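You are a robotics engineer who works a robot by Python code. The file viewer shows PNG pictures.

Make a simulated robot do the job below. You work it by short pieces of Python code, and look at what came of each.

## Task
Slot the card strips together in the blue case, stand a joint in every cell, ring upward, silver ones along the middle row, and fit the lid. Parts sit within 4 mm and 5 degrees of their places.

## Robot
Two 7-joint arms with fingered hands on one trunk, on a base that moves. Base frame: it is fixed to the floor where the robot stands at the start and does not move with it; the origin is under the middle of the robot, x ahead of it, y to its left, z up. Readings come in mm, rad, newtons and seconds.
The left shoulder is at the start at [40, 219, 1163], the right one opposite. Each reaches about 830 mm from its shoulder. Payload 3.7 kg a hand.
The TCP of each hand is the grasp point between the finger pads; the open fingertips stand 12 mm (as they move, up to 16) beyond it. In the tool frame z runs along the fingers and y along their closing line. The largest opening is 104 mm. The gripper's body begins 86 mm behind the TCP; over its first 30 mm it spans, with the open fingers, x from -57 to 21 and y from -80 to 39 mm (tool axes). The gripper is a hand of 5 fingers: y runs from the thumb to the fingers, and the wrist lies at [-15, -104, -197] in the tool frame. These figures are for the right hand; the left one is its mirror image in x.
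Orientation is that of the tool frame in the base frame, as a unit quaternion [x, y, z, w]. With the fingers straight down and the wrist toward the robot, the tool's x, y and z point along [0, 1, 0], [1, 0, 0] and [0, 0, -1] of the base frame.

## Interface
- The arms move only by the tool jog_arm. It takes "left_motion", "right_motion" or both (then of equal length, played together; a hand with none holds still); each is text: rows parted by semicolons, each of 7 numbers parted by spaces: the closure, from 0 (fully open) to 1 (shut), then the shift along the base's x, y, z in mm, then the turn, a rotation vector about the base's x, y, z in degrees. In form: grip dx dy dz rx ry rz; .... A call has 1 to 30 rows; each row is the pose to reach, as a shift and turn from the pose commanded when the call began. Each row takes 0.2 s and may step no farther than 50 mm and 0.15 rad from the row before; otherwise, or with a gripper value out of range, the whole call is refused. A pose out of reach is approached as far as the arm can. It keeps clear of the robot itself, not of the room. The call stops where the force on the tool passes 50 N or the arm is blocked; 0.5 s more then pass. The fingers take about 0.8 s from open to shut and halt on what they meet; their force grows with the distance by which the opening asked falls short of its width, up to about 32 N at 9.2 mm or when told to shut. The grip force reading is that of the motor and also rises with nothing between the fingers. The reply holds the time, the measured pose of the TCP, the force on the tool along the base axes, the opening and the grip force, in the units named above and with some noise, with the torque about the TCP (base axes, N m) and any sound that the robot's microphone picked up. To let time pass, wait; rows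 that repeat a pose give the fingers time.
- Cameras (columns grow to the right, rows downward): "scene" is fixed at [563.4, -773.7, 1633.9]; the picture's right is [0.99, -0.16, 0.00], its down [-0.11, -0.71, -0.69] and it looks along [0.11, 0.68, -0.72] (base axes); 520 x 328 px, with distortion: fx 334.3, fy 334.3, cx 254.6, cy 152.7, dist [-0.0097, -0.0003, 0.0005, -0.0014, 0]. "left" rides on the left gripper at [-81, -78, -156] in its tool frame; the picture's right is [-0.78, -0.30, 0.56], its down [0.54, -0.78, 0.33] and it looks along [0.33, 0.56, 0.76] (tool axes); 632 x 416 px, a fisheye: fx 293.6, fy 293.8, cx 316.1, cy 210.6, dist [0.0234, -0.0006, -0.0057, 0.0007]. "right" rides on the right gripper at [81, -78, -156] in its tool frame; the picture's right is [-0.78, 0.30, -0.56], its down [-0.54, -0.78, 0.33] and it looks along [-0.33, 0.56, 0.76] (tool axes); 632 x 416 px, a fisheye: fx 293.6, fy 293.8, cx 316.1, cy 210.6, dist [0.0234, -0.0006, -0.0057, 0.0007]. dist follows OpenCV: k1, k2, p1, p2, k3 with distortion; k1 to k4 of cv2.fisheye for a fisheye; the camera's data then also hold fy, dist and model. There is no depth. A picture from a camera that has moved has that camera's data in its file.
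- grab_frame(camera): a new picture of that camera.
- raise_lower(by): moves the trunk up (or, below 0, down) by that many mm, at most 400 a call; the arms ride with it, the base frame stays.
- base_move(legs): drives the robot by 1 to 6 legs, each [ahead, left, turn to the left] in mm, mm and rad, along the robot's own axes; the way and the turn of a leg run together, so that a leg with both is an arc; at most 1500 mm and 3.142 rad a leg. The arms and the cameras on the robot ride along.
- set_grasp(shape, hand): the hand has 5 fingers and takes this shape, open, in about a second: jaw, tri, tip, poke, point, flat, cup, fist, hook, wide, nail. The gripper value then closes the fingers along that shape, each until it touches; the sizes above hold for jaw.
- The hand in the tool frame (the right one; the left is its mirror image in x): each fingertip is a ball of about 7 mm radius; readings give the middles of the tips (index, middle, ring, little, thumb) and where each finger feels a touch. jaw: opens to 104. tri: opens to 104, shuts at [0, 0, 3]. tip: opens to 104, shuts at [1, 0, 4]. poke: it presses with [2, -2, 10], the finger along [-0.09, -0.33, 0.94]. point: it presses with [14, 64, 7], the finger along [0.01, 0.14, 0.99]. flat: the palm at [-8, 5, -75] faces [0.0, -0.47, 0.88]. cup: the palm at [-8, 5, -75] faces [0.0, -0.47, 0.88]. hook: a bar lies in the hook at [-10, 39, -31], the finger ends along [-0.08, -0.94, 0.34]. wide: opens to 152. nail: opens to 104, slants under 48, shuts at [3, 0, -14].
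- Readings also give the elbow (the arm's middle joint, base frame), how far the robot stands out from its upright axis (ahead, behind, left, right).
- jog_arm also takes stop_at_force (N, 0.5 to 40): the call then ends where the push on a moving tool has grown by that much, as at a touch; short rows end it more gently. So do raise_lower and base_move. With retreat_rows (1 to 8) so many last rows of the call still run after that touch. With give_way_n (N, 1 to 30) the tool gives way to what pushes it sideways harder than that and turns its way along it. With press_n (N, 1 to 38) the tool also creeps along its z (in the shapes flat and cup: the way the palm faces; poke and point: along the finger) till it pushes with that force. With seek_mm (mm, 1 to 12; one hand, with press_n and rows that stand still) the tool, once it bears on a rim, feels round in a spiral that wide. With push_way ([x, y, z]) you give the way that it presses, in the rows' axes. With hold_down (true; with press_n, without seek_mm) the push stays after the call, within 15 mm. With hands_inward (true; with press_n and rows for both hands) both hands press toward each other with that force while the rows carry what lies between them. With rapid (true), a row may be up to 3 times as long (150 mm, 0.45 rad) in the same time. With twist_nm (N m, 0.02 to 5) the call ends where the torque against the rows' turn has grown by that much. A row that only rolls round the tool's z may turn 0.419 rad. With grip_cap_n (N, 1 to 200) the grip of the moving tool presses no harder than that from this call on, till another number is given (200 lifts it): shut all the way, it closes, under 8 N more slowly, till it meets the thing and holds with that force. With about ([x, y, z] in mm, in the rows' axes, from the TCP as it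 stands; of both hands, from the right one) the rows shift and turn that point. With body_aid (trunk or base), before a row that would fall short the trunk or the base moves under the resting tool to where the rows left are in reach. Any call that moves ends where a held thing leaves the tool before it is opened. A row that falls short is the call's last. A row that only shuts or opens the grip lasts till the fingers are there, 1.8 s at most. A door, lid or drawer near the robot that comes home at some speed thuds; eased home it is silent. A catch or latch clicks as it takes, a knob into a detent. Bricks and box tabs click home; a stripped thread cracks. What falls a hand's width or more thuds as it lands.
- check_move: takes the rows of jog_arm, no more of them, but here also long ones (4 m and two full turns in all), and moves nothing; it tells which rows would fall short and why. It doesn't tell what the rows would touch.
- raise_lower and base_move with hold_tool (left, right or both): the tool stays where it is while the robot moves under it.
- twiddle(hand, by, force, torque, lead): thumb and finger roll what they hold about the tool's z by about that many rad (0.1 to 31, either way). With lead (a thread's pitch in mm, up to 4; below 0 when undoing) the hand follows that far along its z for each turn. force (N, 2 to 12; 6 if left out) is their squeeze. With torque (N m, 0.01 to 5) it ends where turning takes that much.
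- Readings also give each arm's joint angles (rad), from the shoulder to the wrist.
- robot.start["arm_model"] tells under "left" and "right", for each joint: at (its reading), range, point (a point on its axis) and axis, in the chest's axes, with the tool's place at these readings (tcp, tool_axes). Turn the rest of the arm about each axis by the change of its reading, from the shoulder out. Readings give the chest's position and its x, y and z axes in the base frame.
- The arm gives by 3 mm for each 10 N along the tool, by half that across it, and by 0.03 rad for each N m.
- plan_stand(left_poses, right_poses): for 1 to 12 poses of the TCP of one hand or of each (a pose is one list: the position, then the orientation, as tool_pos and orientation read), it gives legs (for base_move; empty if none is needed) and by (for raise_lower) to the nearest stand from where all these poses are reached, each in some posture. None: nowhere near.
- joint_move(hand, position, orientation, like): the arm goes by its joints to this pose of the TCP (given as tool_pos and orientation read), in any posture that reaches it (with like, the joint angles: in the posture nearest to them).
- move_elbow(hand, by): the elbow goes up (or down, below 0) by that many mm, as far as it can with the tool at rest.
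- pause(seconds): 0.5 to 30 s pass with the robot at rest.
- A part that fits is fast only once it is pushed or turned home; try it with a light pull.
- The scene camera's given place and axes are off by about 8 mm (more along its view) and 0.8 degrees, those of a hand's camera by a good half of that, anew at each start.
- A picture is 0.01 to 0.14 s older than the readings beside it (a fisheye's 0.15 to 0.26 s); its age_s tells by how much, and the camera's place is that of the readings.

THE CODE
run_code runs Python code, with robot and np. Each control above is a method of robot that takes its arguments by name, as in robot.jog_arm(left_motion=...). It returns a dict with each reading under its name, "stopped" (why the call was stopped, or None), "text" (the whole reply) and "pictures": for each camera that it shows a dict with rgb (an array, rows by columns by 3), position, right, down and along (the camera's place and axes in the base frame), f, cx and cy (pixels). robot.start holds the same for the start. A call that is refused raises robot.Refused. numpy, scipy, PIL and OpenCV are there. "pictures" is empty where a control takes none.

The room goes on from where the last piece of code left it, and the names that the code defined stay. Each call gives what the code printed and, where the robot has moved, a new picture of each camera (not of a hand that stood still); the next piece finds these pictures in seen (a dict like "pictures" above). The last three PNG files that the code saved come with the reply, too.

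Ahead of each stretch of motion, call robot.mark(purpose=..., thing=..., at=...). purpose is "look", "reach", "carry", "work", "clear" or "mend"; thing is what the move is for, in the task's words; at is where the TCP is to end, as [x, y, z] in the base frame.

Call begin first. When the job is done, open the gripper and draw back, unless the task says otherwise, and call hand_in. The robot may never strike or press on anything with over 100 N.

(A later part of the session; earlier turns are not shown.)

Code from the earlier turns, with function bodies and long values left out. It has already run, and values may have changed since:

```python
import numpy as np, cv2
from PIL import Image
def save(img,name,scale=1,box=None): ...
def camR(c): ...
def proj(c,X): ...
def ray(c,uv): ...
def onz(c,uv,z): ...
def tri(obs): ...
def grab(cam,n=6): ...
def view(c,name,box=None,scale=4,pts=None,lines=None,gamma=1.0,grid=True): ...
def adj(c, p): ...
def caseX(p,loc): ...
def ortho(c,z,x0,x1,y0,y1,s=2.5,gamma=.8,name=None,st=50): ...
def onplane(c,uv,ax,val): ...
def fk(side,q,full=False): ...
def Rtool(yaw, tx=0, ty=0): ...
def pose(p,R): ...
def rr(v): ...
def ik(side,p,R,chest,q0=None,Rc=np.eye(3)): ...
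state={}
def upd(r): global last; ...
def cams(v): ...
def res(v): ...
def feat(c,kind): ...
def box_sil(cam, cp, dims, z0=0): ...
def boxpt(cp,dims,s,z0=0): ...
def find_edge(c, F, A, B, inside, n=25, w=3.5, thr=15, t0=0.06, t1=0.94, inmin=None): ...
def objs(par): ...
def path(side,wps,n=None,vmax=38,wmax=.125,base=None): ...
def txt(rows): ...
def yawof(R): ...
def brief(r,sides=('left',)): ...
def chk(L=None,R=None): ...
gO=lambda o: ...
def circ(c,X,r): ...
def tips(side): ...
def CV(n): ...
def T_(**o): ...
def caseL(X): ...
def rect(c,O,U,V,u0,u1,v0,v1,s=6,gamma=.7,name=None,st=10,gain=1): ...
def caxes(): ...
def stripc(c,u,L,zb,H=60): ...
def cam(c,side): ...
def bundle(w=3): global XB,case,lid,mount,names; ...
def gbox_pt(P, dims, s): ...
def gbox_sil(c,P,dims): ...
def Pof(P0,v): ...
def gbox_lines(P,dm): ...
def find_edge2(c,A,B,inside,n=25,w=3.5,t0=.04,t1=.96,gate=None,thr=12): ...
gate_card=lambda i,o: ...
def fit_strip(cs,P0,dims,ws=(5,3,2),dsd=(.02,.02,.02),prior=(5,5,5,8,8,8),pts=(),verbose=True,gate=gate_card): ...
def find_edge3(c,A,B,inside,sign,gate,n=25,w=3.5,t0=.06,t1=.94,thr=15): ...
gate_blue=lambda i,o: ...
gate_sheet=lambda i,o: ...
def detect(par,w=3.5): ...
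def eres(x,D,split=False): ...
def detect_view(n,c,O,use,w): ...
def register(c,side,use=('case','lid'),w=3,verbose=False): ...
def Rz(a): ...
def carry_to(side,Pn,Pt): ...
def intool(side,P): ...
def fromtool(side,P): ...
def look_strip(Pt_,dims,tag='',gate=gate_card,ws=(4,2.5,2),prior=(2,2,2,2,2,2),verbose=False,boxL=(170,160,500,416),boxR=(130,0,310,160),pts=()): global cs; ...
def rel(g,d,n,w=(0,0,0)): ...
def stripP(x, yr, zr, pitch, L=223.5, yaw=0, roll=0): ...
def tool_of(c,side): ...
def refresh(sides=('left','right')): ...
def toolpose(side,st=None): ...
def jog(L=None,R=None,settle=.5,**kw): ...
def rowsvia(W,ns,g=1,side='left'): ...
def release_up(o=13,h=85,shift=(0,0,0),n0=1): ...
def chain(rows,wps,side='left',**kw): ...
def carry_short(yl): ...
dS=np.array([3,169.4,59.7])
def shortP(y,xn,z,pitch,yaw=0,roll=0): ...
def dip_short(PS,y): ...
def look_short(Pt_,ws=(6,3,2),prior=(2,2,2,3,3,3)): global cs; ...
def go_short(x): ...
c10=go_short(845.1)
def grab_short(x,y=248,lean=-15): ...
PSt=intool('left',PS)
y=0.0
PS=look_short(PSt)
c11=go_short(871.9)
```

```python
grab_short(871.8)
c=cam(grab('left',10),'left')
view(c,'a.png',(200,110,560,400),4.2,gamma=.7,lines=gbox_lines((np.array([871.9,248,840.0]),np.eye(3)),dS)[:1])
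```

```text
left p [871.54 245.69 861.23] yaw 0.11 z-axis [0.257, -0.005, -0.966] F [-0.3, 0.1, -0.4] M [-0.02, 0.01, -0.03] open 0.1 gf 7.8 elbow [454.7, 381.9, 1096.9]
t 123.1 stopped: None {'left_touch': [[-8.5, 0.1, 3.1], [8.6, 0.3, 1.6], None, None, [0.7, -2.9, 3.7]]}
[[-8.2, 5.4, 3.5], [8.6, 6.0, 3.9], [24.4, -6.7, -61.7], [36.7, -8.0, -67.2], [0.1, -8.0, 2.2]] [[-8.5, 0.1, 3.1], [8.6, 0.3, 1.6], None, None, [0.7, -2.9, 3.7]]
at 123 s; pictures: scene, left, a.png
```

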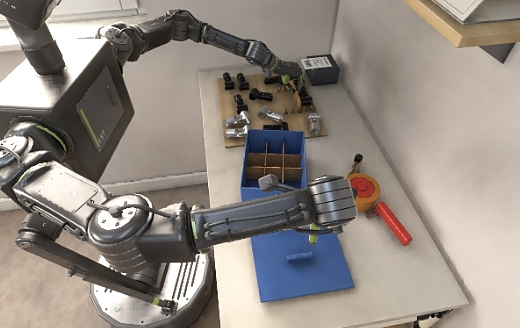

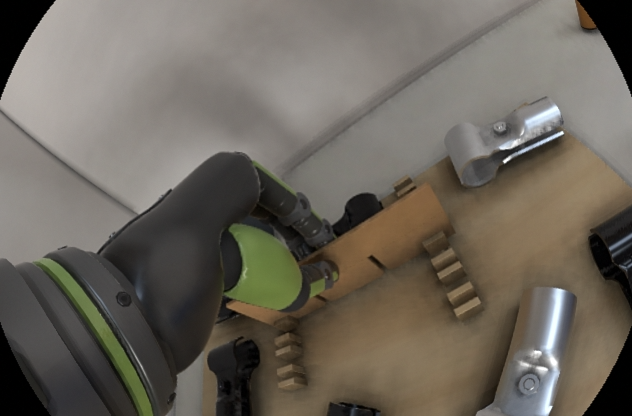

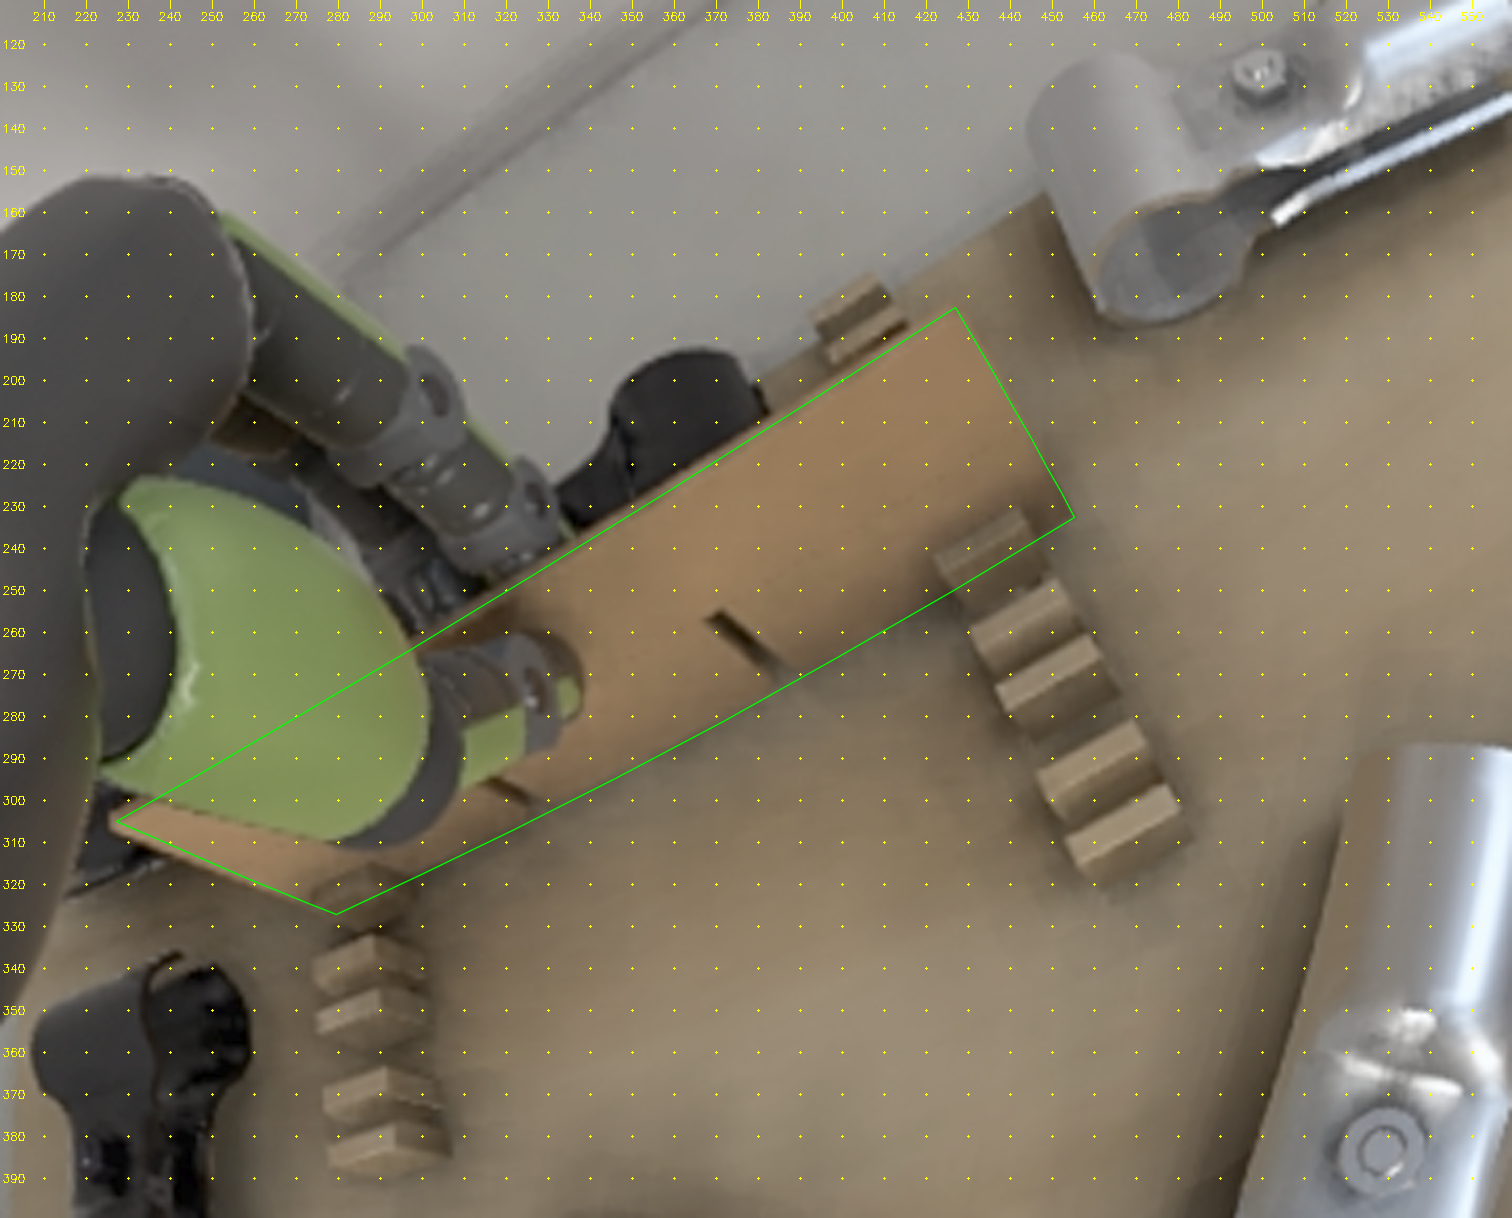

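```python
c12=c
PS=(np.array([871.9,248,840.]),np.eye(3));PSt=intool('left',PS)
rows=carry_short(-54.7)
chk(rows,None) if len(rows)<=30 else print(len(rows))
r=jog(rows)
print(state['left_fingertips'])
PS=look_short(PSt,ws=(9,6,3,2),prior=(4,4,4,8,8,8))
```

```text
every row is in reach
left fingertips at the last pose, as now bent (base frame): [[688.0, -186.0, 974.0], [705.0, -191.0, 974.0], [724.0, -174.0, 1037.0], [736.0, -175.0, 1043.0], [699.0, -175.0, 974.0]]
left p [ 696.71 -184.59  978.74] yaw -102.87 z-axis [-0.019, -0.126, -0.992] F [-0.1, -0.2, 0.5] M [0.02, -0.01, 0.01] open 0.1 gf 8.6 elbow [589.9, 183.2, 1097.7]
t 127.6 stopped: None {'left_touch': [[-8.0, -0.9, 3.5], [9.0, 0.8, 3.1], None, None, [-0.2, -2.5, 3.8]]}
[[-8.2, 5.4, 3.5], [8.6, 6.0, 3.9], [24.5, -4.2, -65.8], [36.8, -4.5, -71.2], [0.1, -8.0, 2.2]]
corners in case frame
[[-81.47 -49.87 121.62]
 [-83.81 -52.68 181.21]
 [ 87.75 -54.5  128.06]
 [ 85.41 -57.31 187.64]]
at 128 s; pictures: scene, left, a.png, b.png
```

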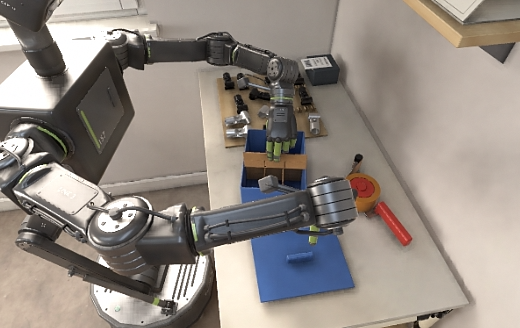

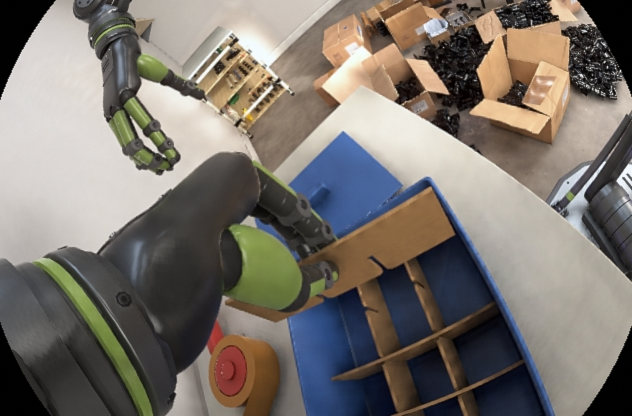

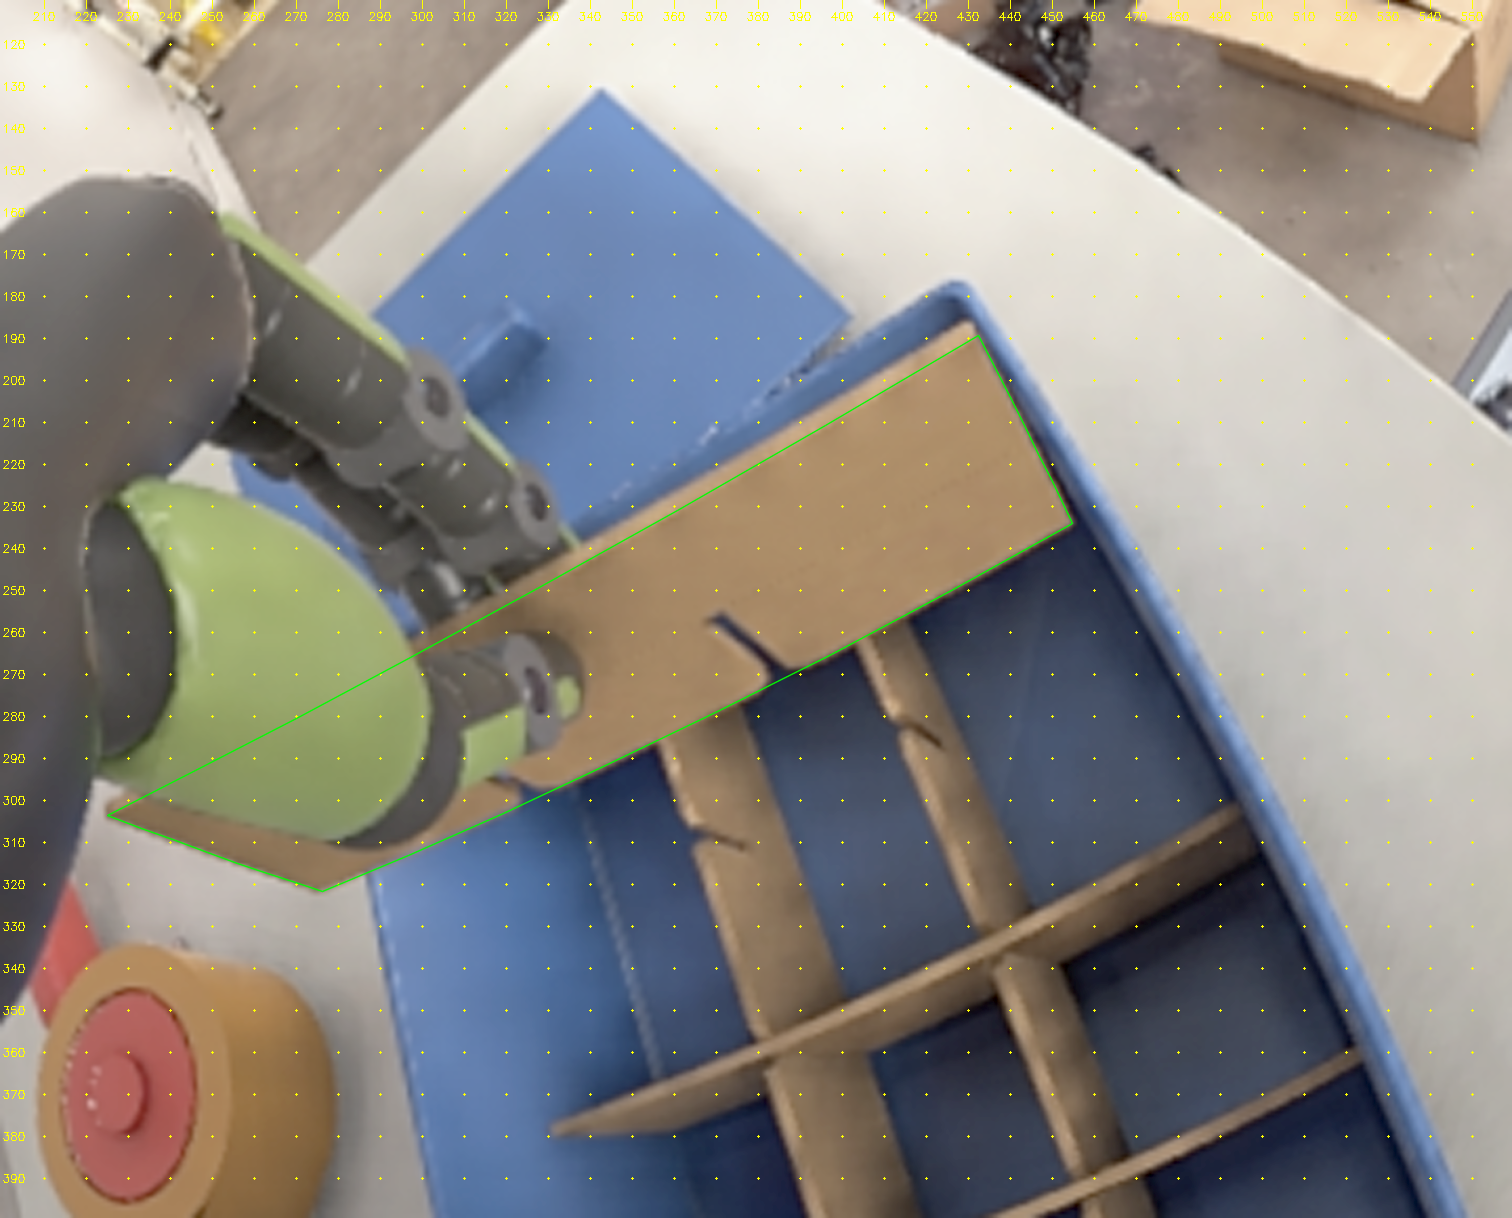

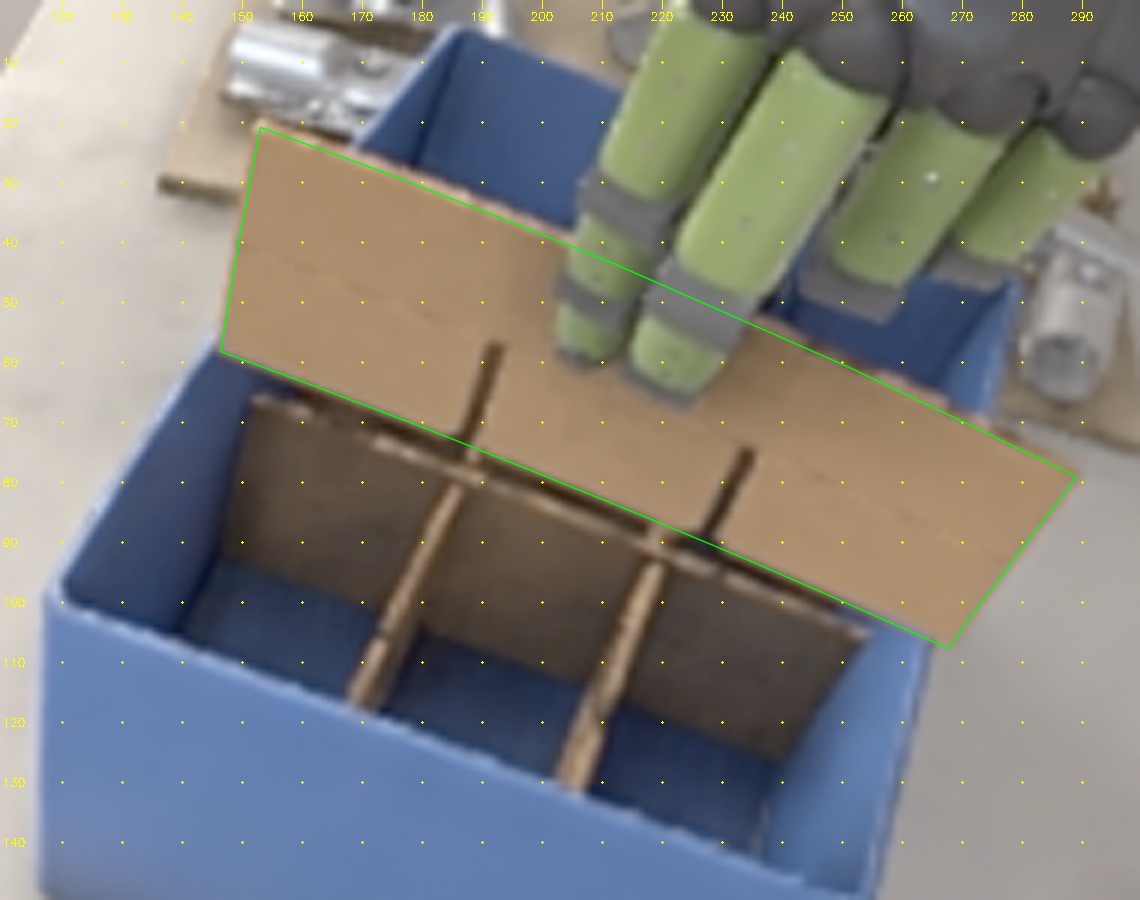

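```python
PSt=intool('left',PS); y=-54.7
r=jog(dip_short(PS,y),stop_at_force=5)
PS=look_short(PSt)
```

```text
left p [ 696.12 -182.19  922.52] yaw -101.24 z-axis [-0.065, -0.161, -0.985] F [-0.2, -0.1, 0.0] M [0.02, 0.0, 0.04] open 0.7 gf 8.4 elbow [578.4, 190.4, 1065.3]
t 131.8 stopped: None {'left_touch': [[-7.9, -0.1, 3.6], [9.1, 1.6, 2.6], None, None, [0.1, -3.6, 2.8]]}
corners in case frame
[[-83.52 -48.74  67.3 ]
 [-84.1  -48.29 127.  ]
 [ 85.55 -59.31  69.04]
 [ 84.96 -58.86 128.74]]
at 132 s; pictures: scene, left, a.png, b.png
```

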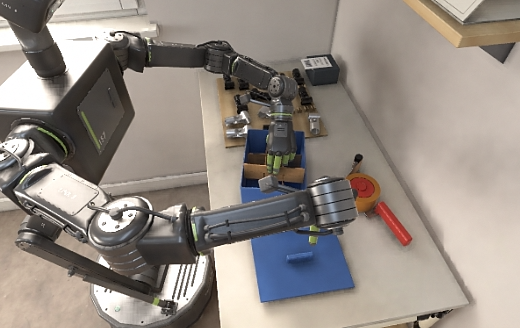

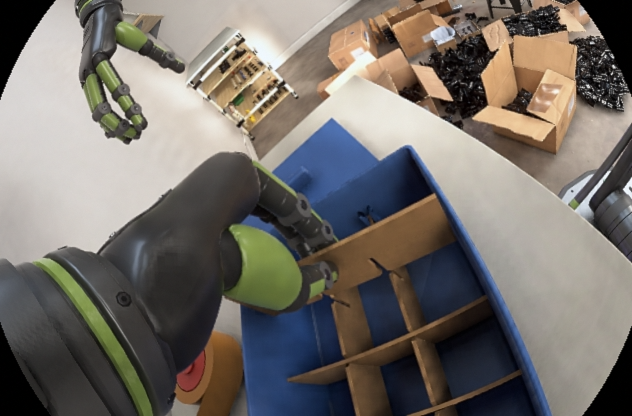

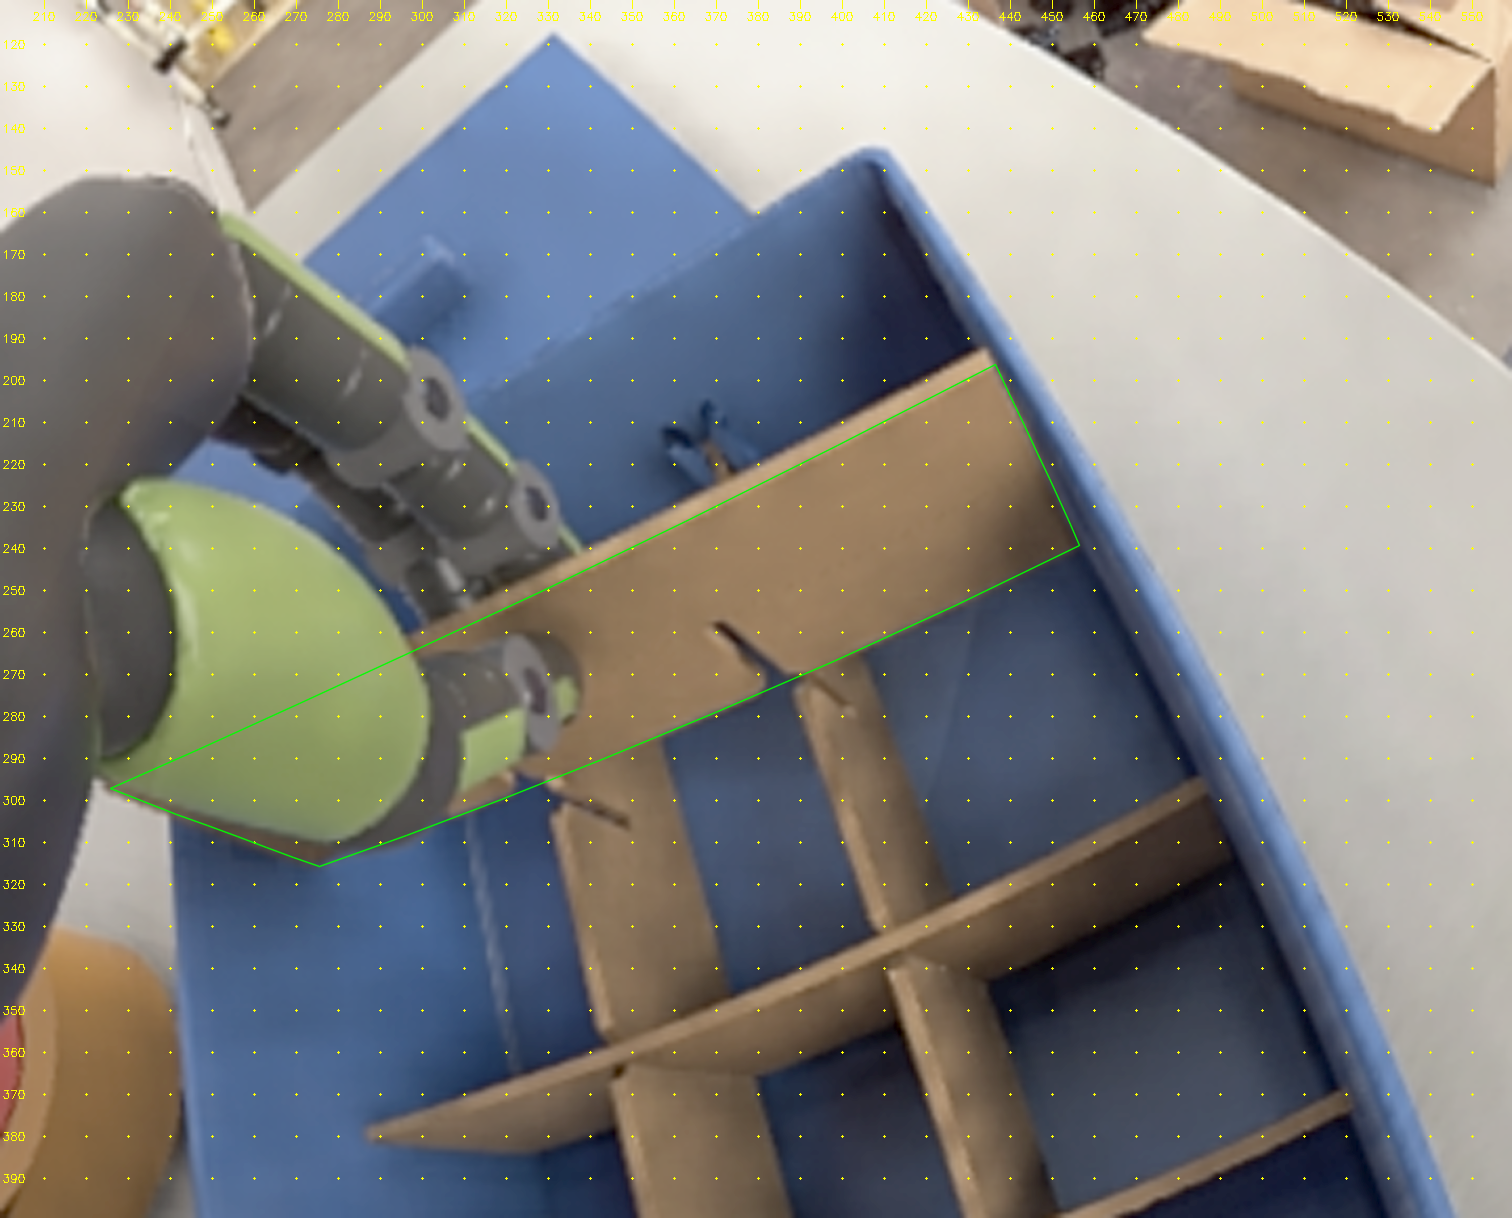

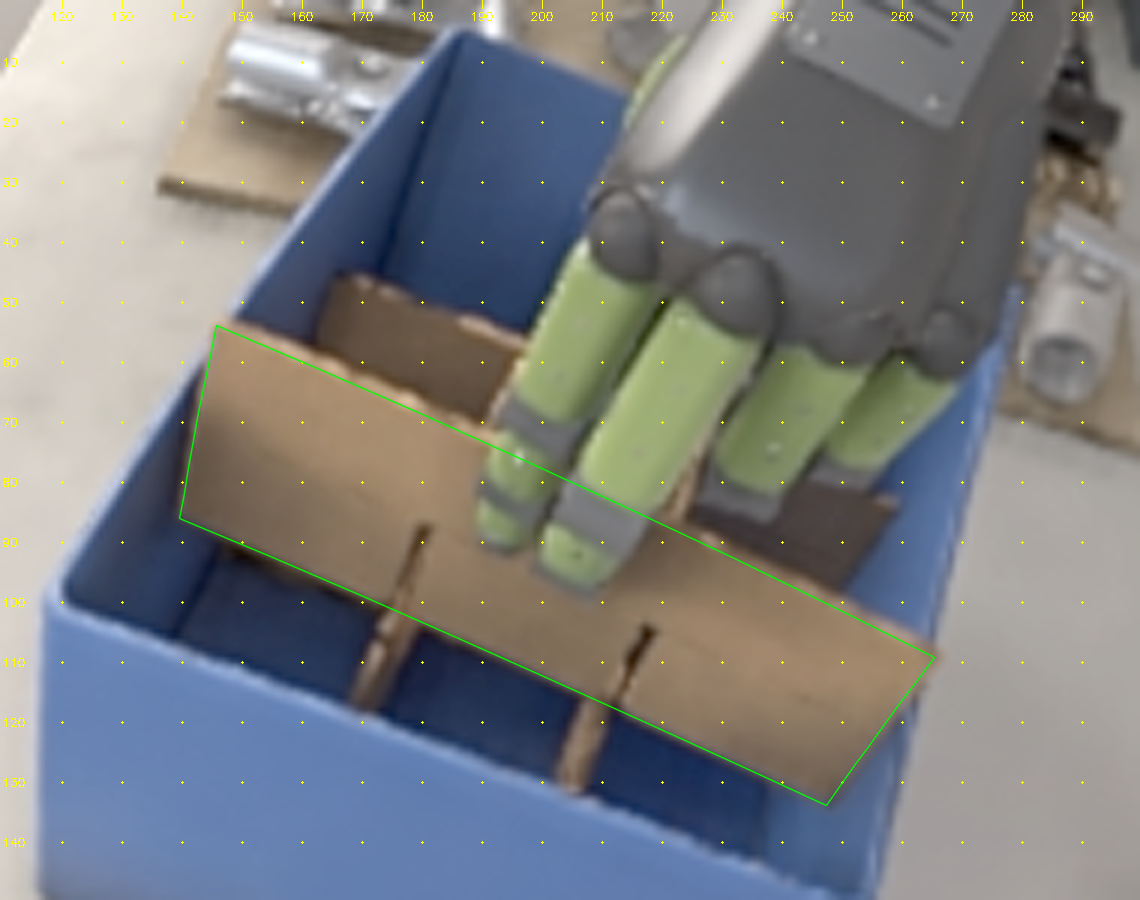

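```python
PSt=intool('left',PS)
r=jog(rowsvia([carry_to('left',PS,P_) for P_ in (shortP(y,-84.7,67,0),shortP(y,-84.8,41,0))],[2,6]),stop_at_force=5)
PS=look_short(PSt)
```

```text
left p [ 696.29 -184.06  895.06] yaw -97.59 z-axis [-0.066, -0.159, -0.985] F [0.2, 0.1, -0.5] M [0.01, -0.02, -0.02] open 0.7 gf 7.8 elbow [574.7, 195.3, 1054.8]
t 133.8 stopped: None {'left_touch': [[-8.1, 0.5, 2.6], [8.6, 0.5, 2.8], None, None, [0.7, -2.9, 3.0]]}
corners in case frame
[[-85.42 -53.72  43.12]
 [-85.52 -52.67 102.81]
 [ 83.98 -54.98  43.43]
 [ 83.87 -53.93 103.12]]
at 134 s; pictures: scene, left, a.png, b.png
```

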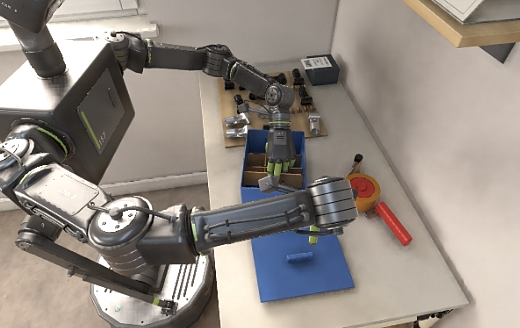

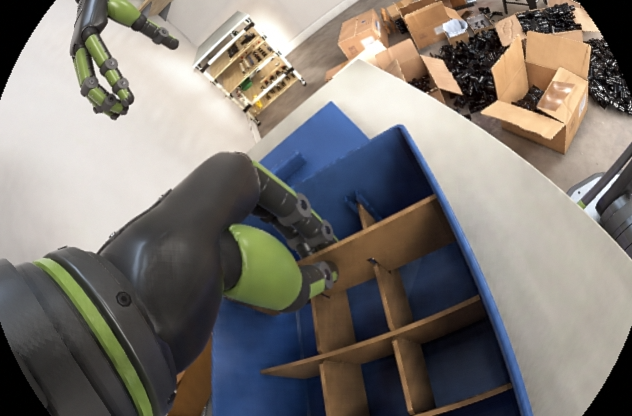

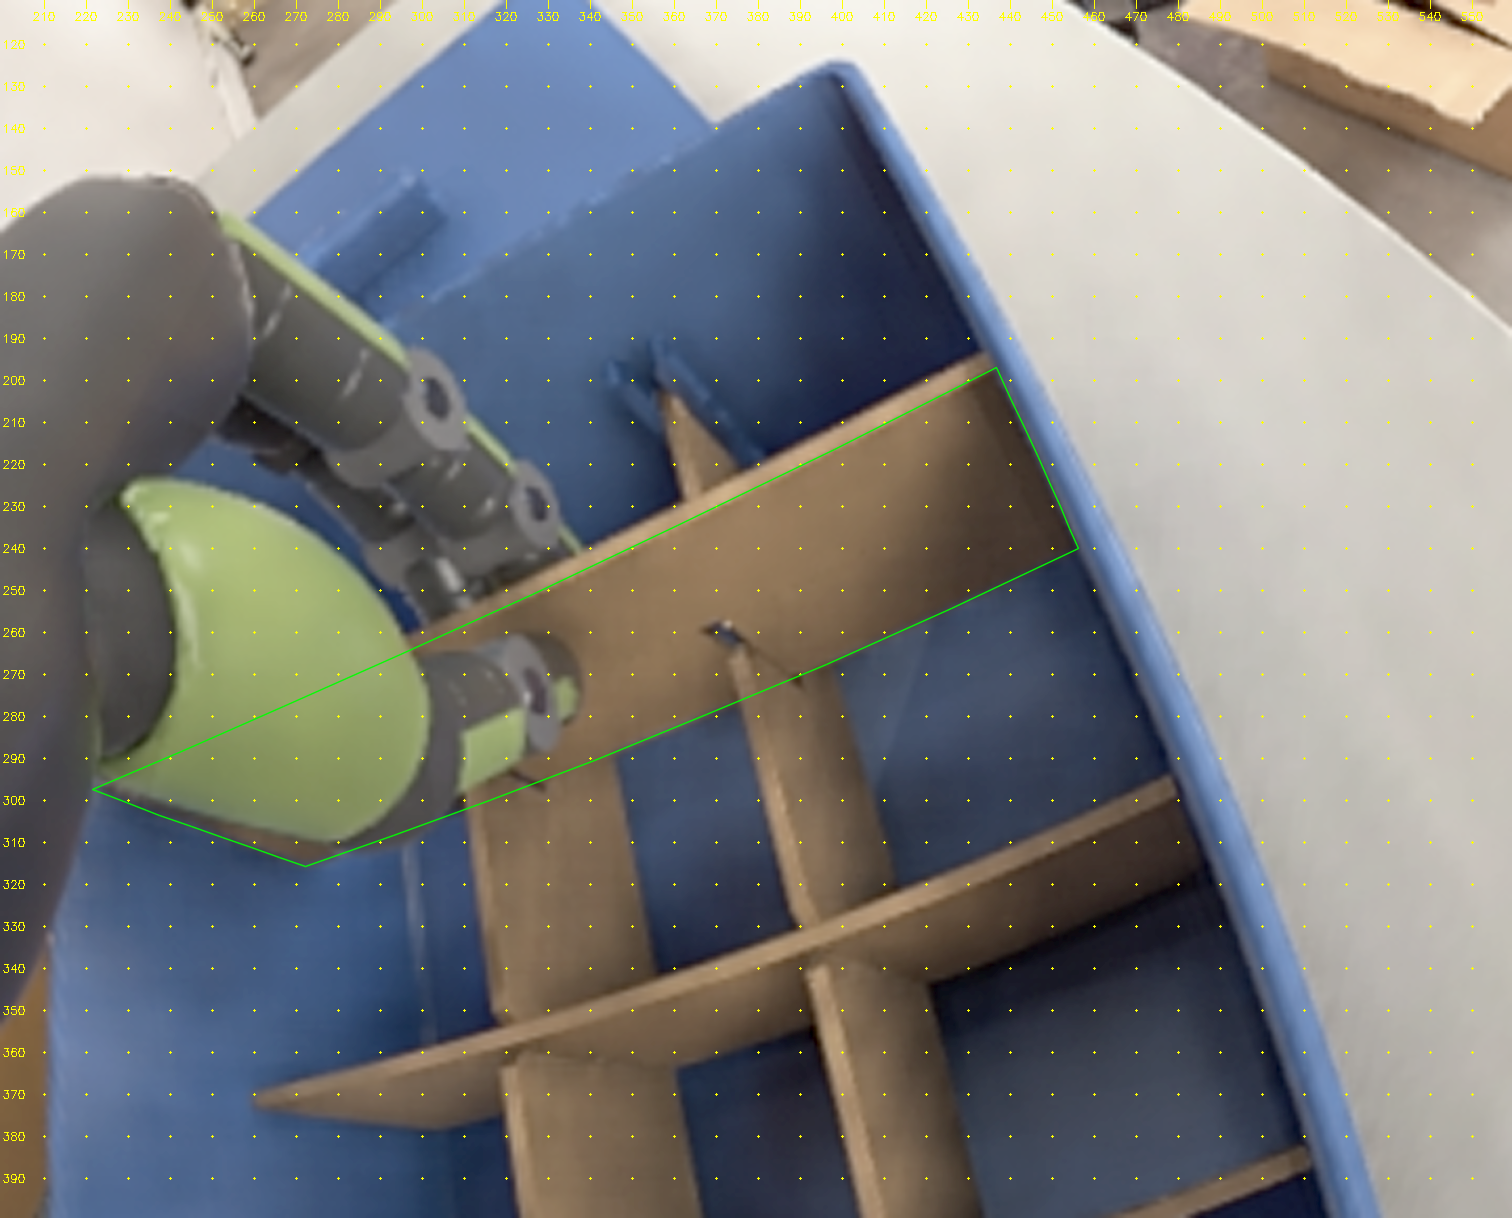

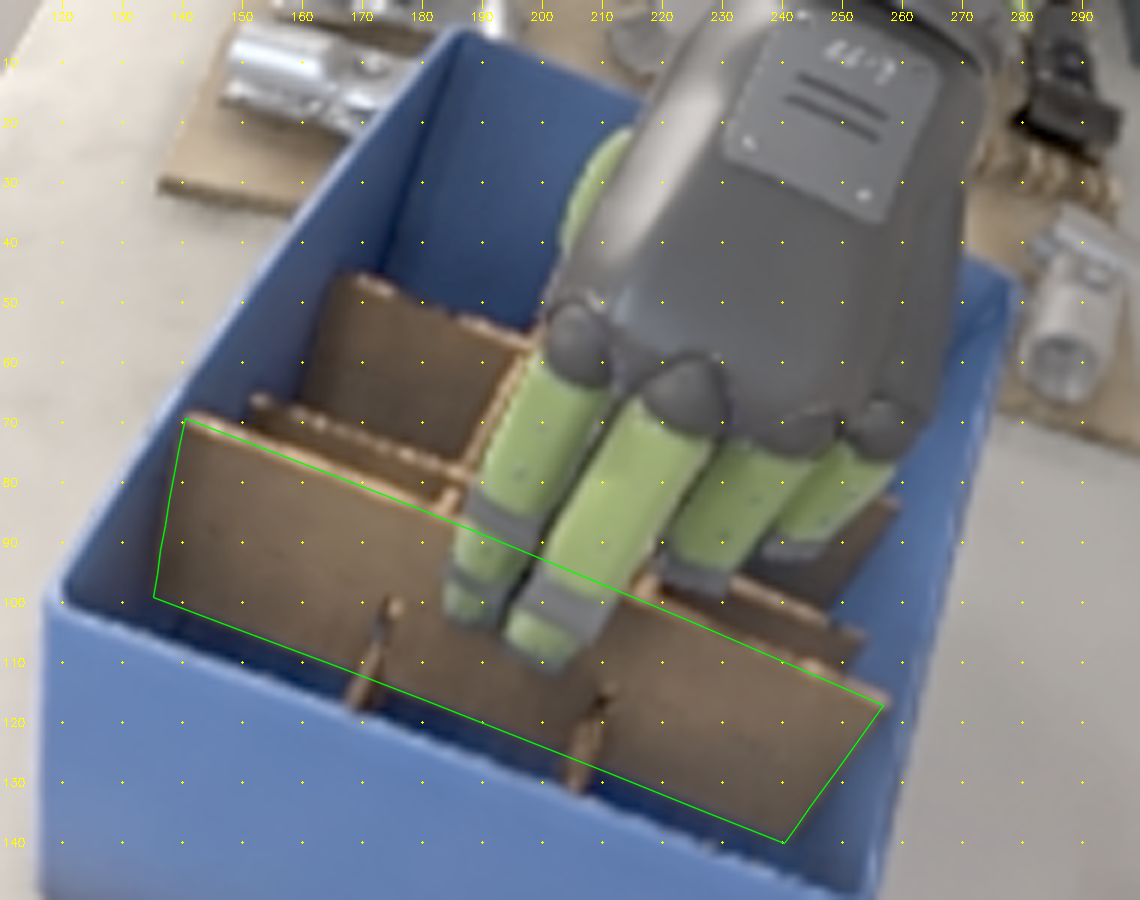

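```python
PSt=intool('left',PS)
r=jog(rowsvia([carry_to('left',PS,P_) for P_ in (shortP(y+.3,-85.0,39,0),shortP(y+.3,-85.0,26,0),shortP(y+.3,-84.8,-2,0))],[2,4,6]),stop_at_force=6)
PS=look_short(PSt)
```

```text
left p [ 695.42 -183.69  858.4 ] yaw -97.02 z-axis [-0.063, -0.14, -0.988] F [0.9, 0.5, 1.3] M [-0.02, 0.0, 0.01] open 0.0 gf 7.9 elbow [571.6, 189.5, 1039.1]
t 136.9 stopped: stopped in row 12 (left hand): the force on the tool changed by as much as was asked; the commanded pose now lies on the row's line, as far along as the tool got {'left_touch': [[-7.5, -0.7, 3.7], [9.4, 1.3, 2.4], None, None, [-1.0, -2.7, 2.3]]}
corners in case frame
[[-86.3  -52.69   3.47]
 [-86.61 -54.02  63.15]
 [ 83.09 -54.58   4.3 ]
 [ 82.78 -55.91  63.98]]
at 137 s; pictures: scene, left, a.png, b.png
```

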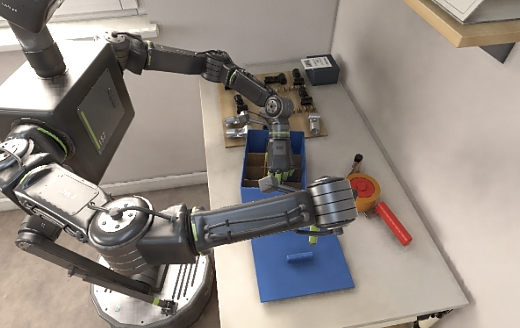

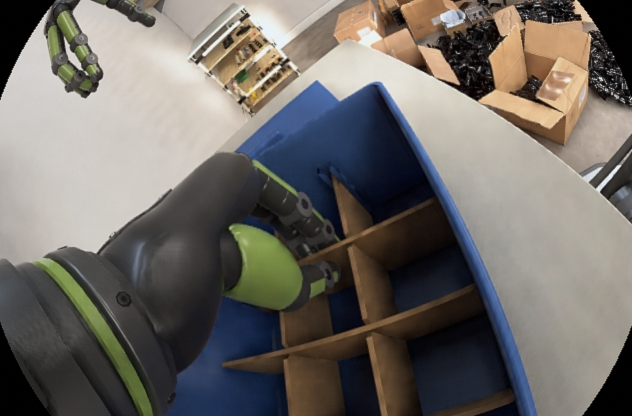

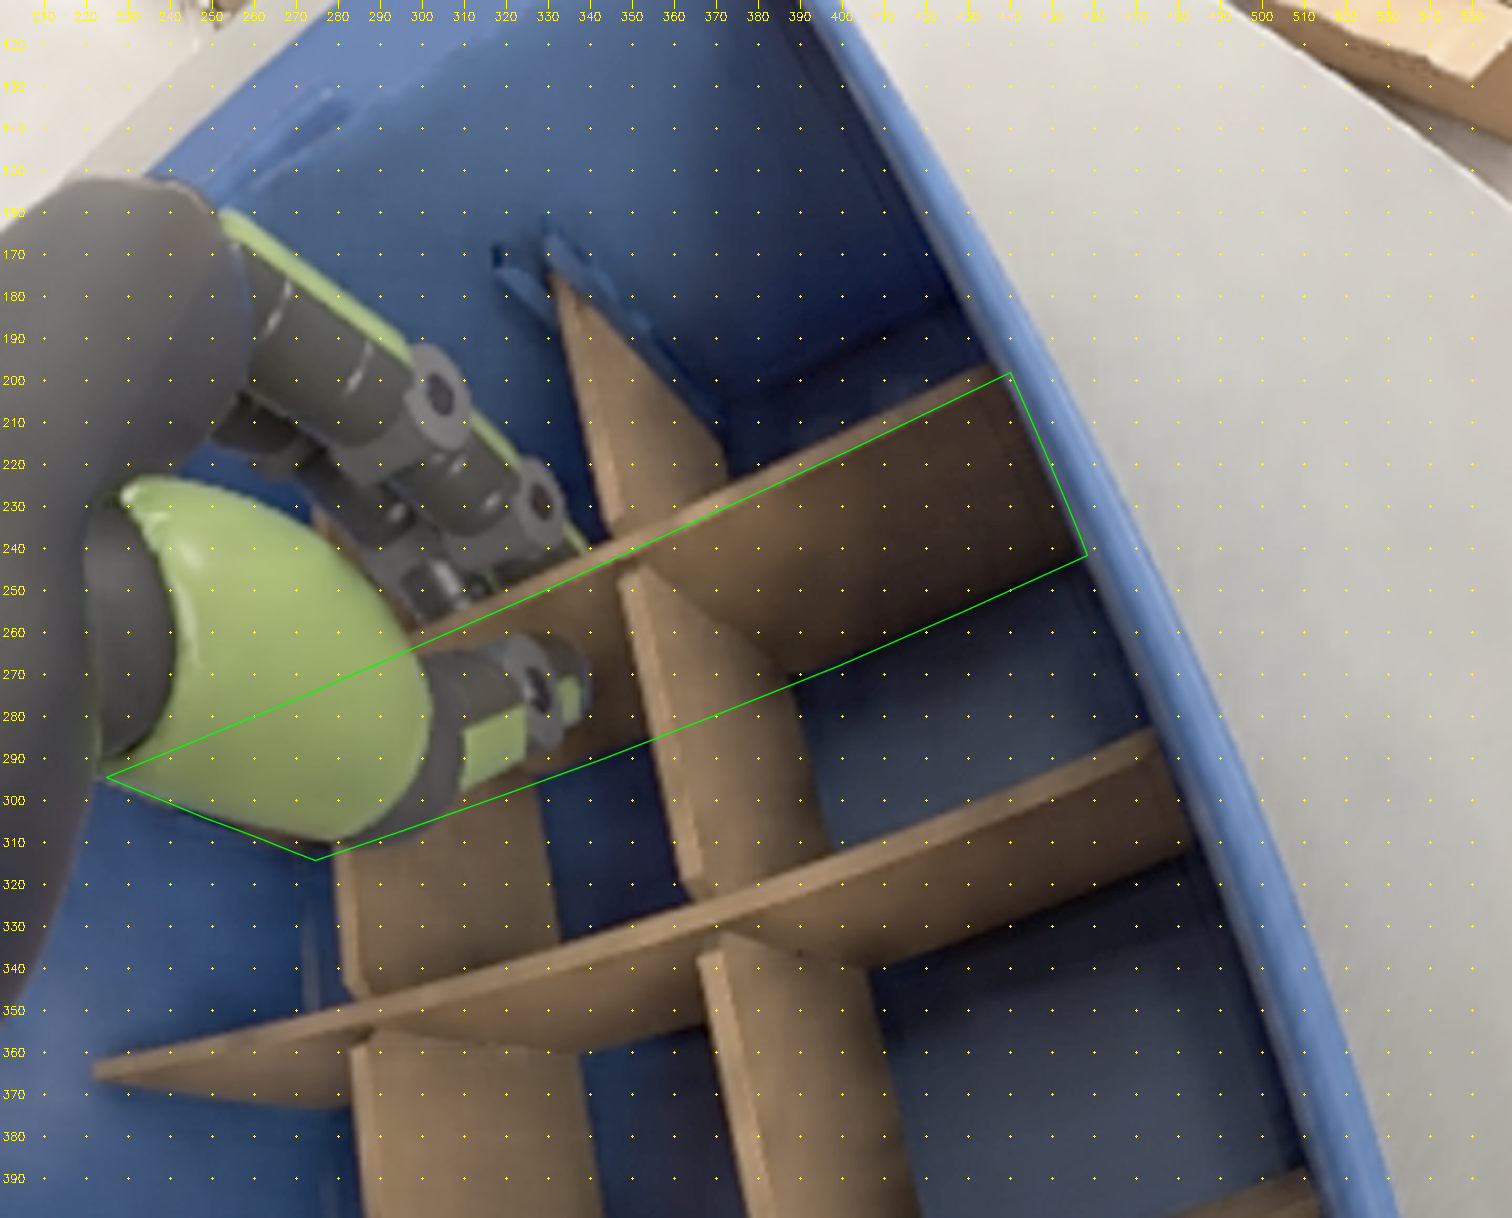

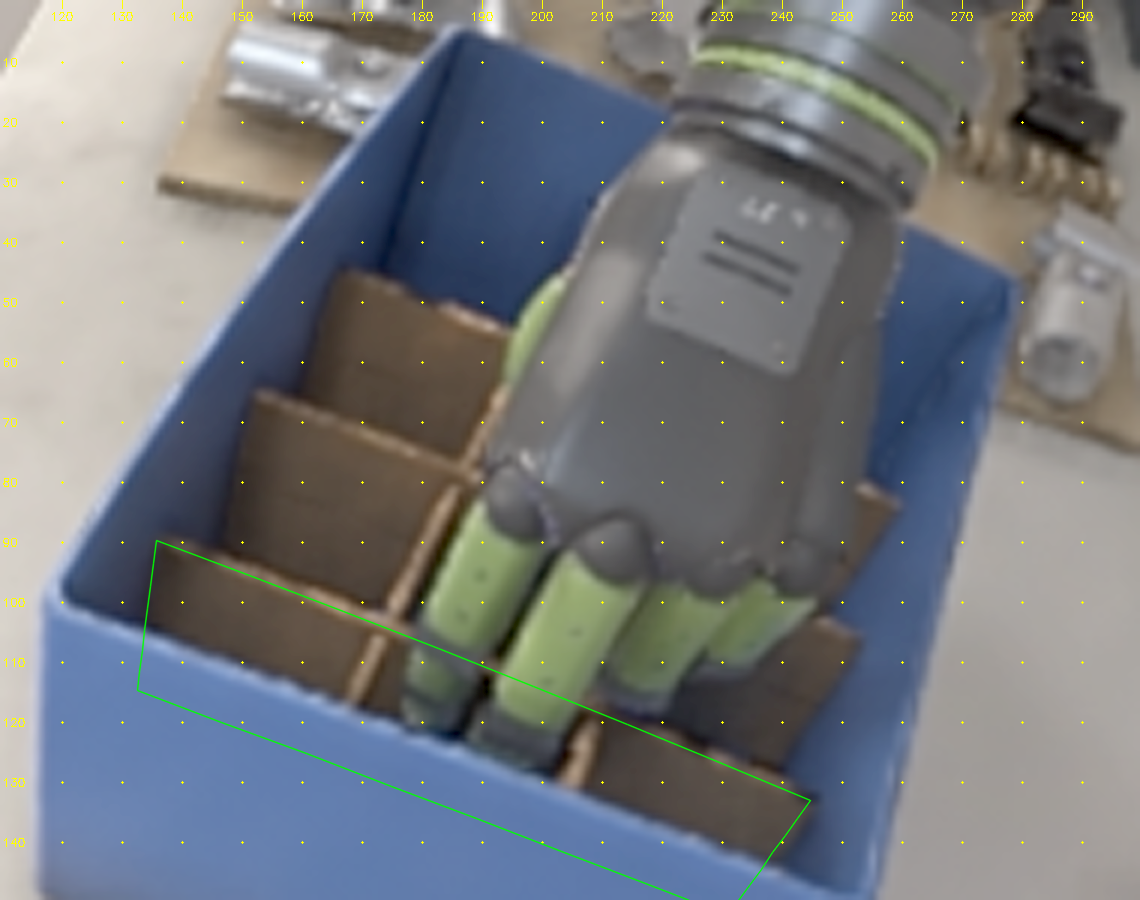

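```python
JV={n:cam(globals()[n],'left') for n in ['L1','L2','L3','L6','L7','L8']}
JV.update(c10=c10,c11=c11,c12=c12)
a=[ortho(JV[n],825,560,950,10,470,s=1.7,gamma=.6) for n in ['L1','L2','L6','L8']]
Image.fromarray(np.vstack([np.hstack(a[:2]),np.hstack(a[2:])])).save('a.png')
view(JV['L8'],'b.png',None,2.5,gamma=.7)
view(JV['L7'],'c.png',None,2.5,gamma=.7)
```

```text
at 137 s; pictures: a.png, b.png, c.png
```

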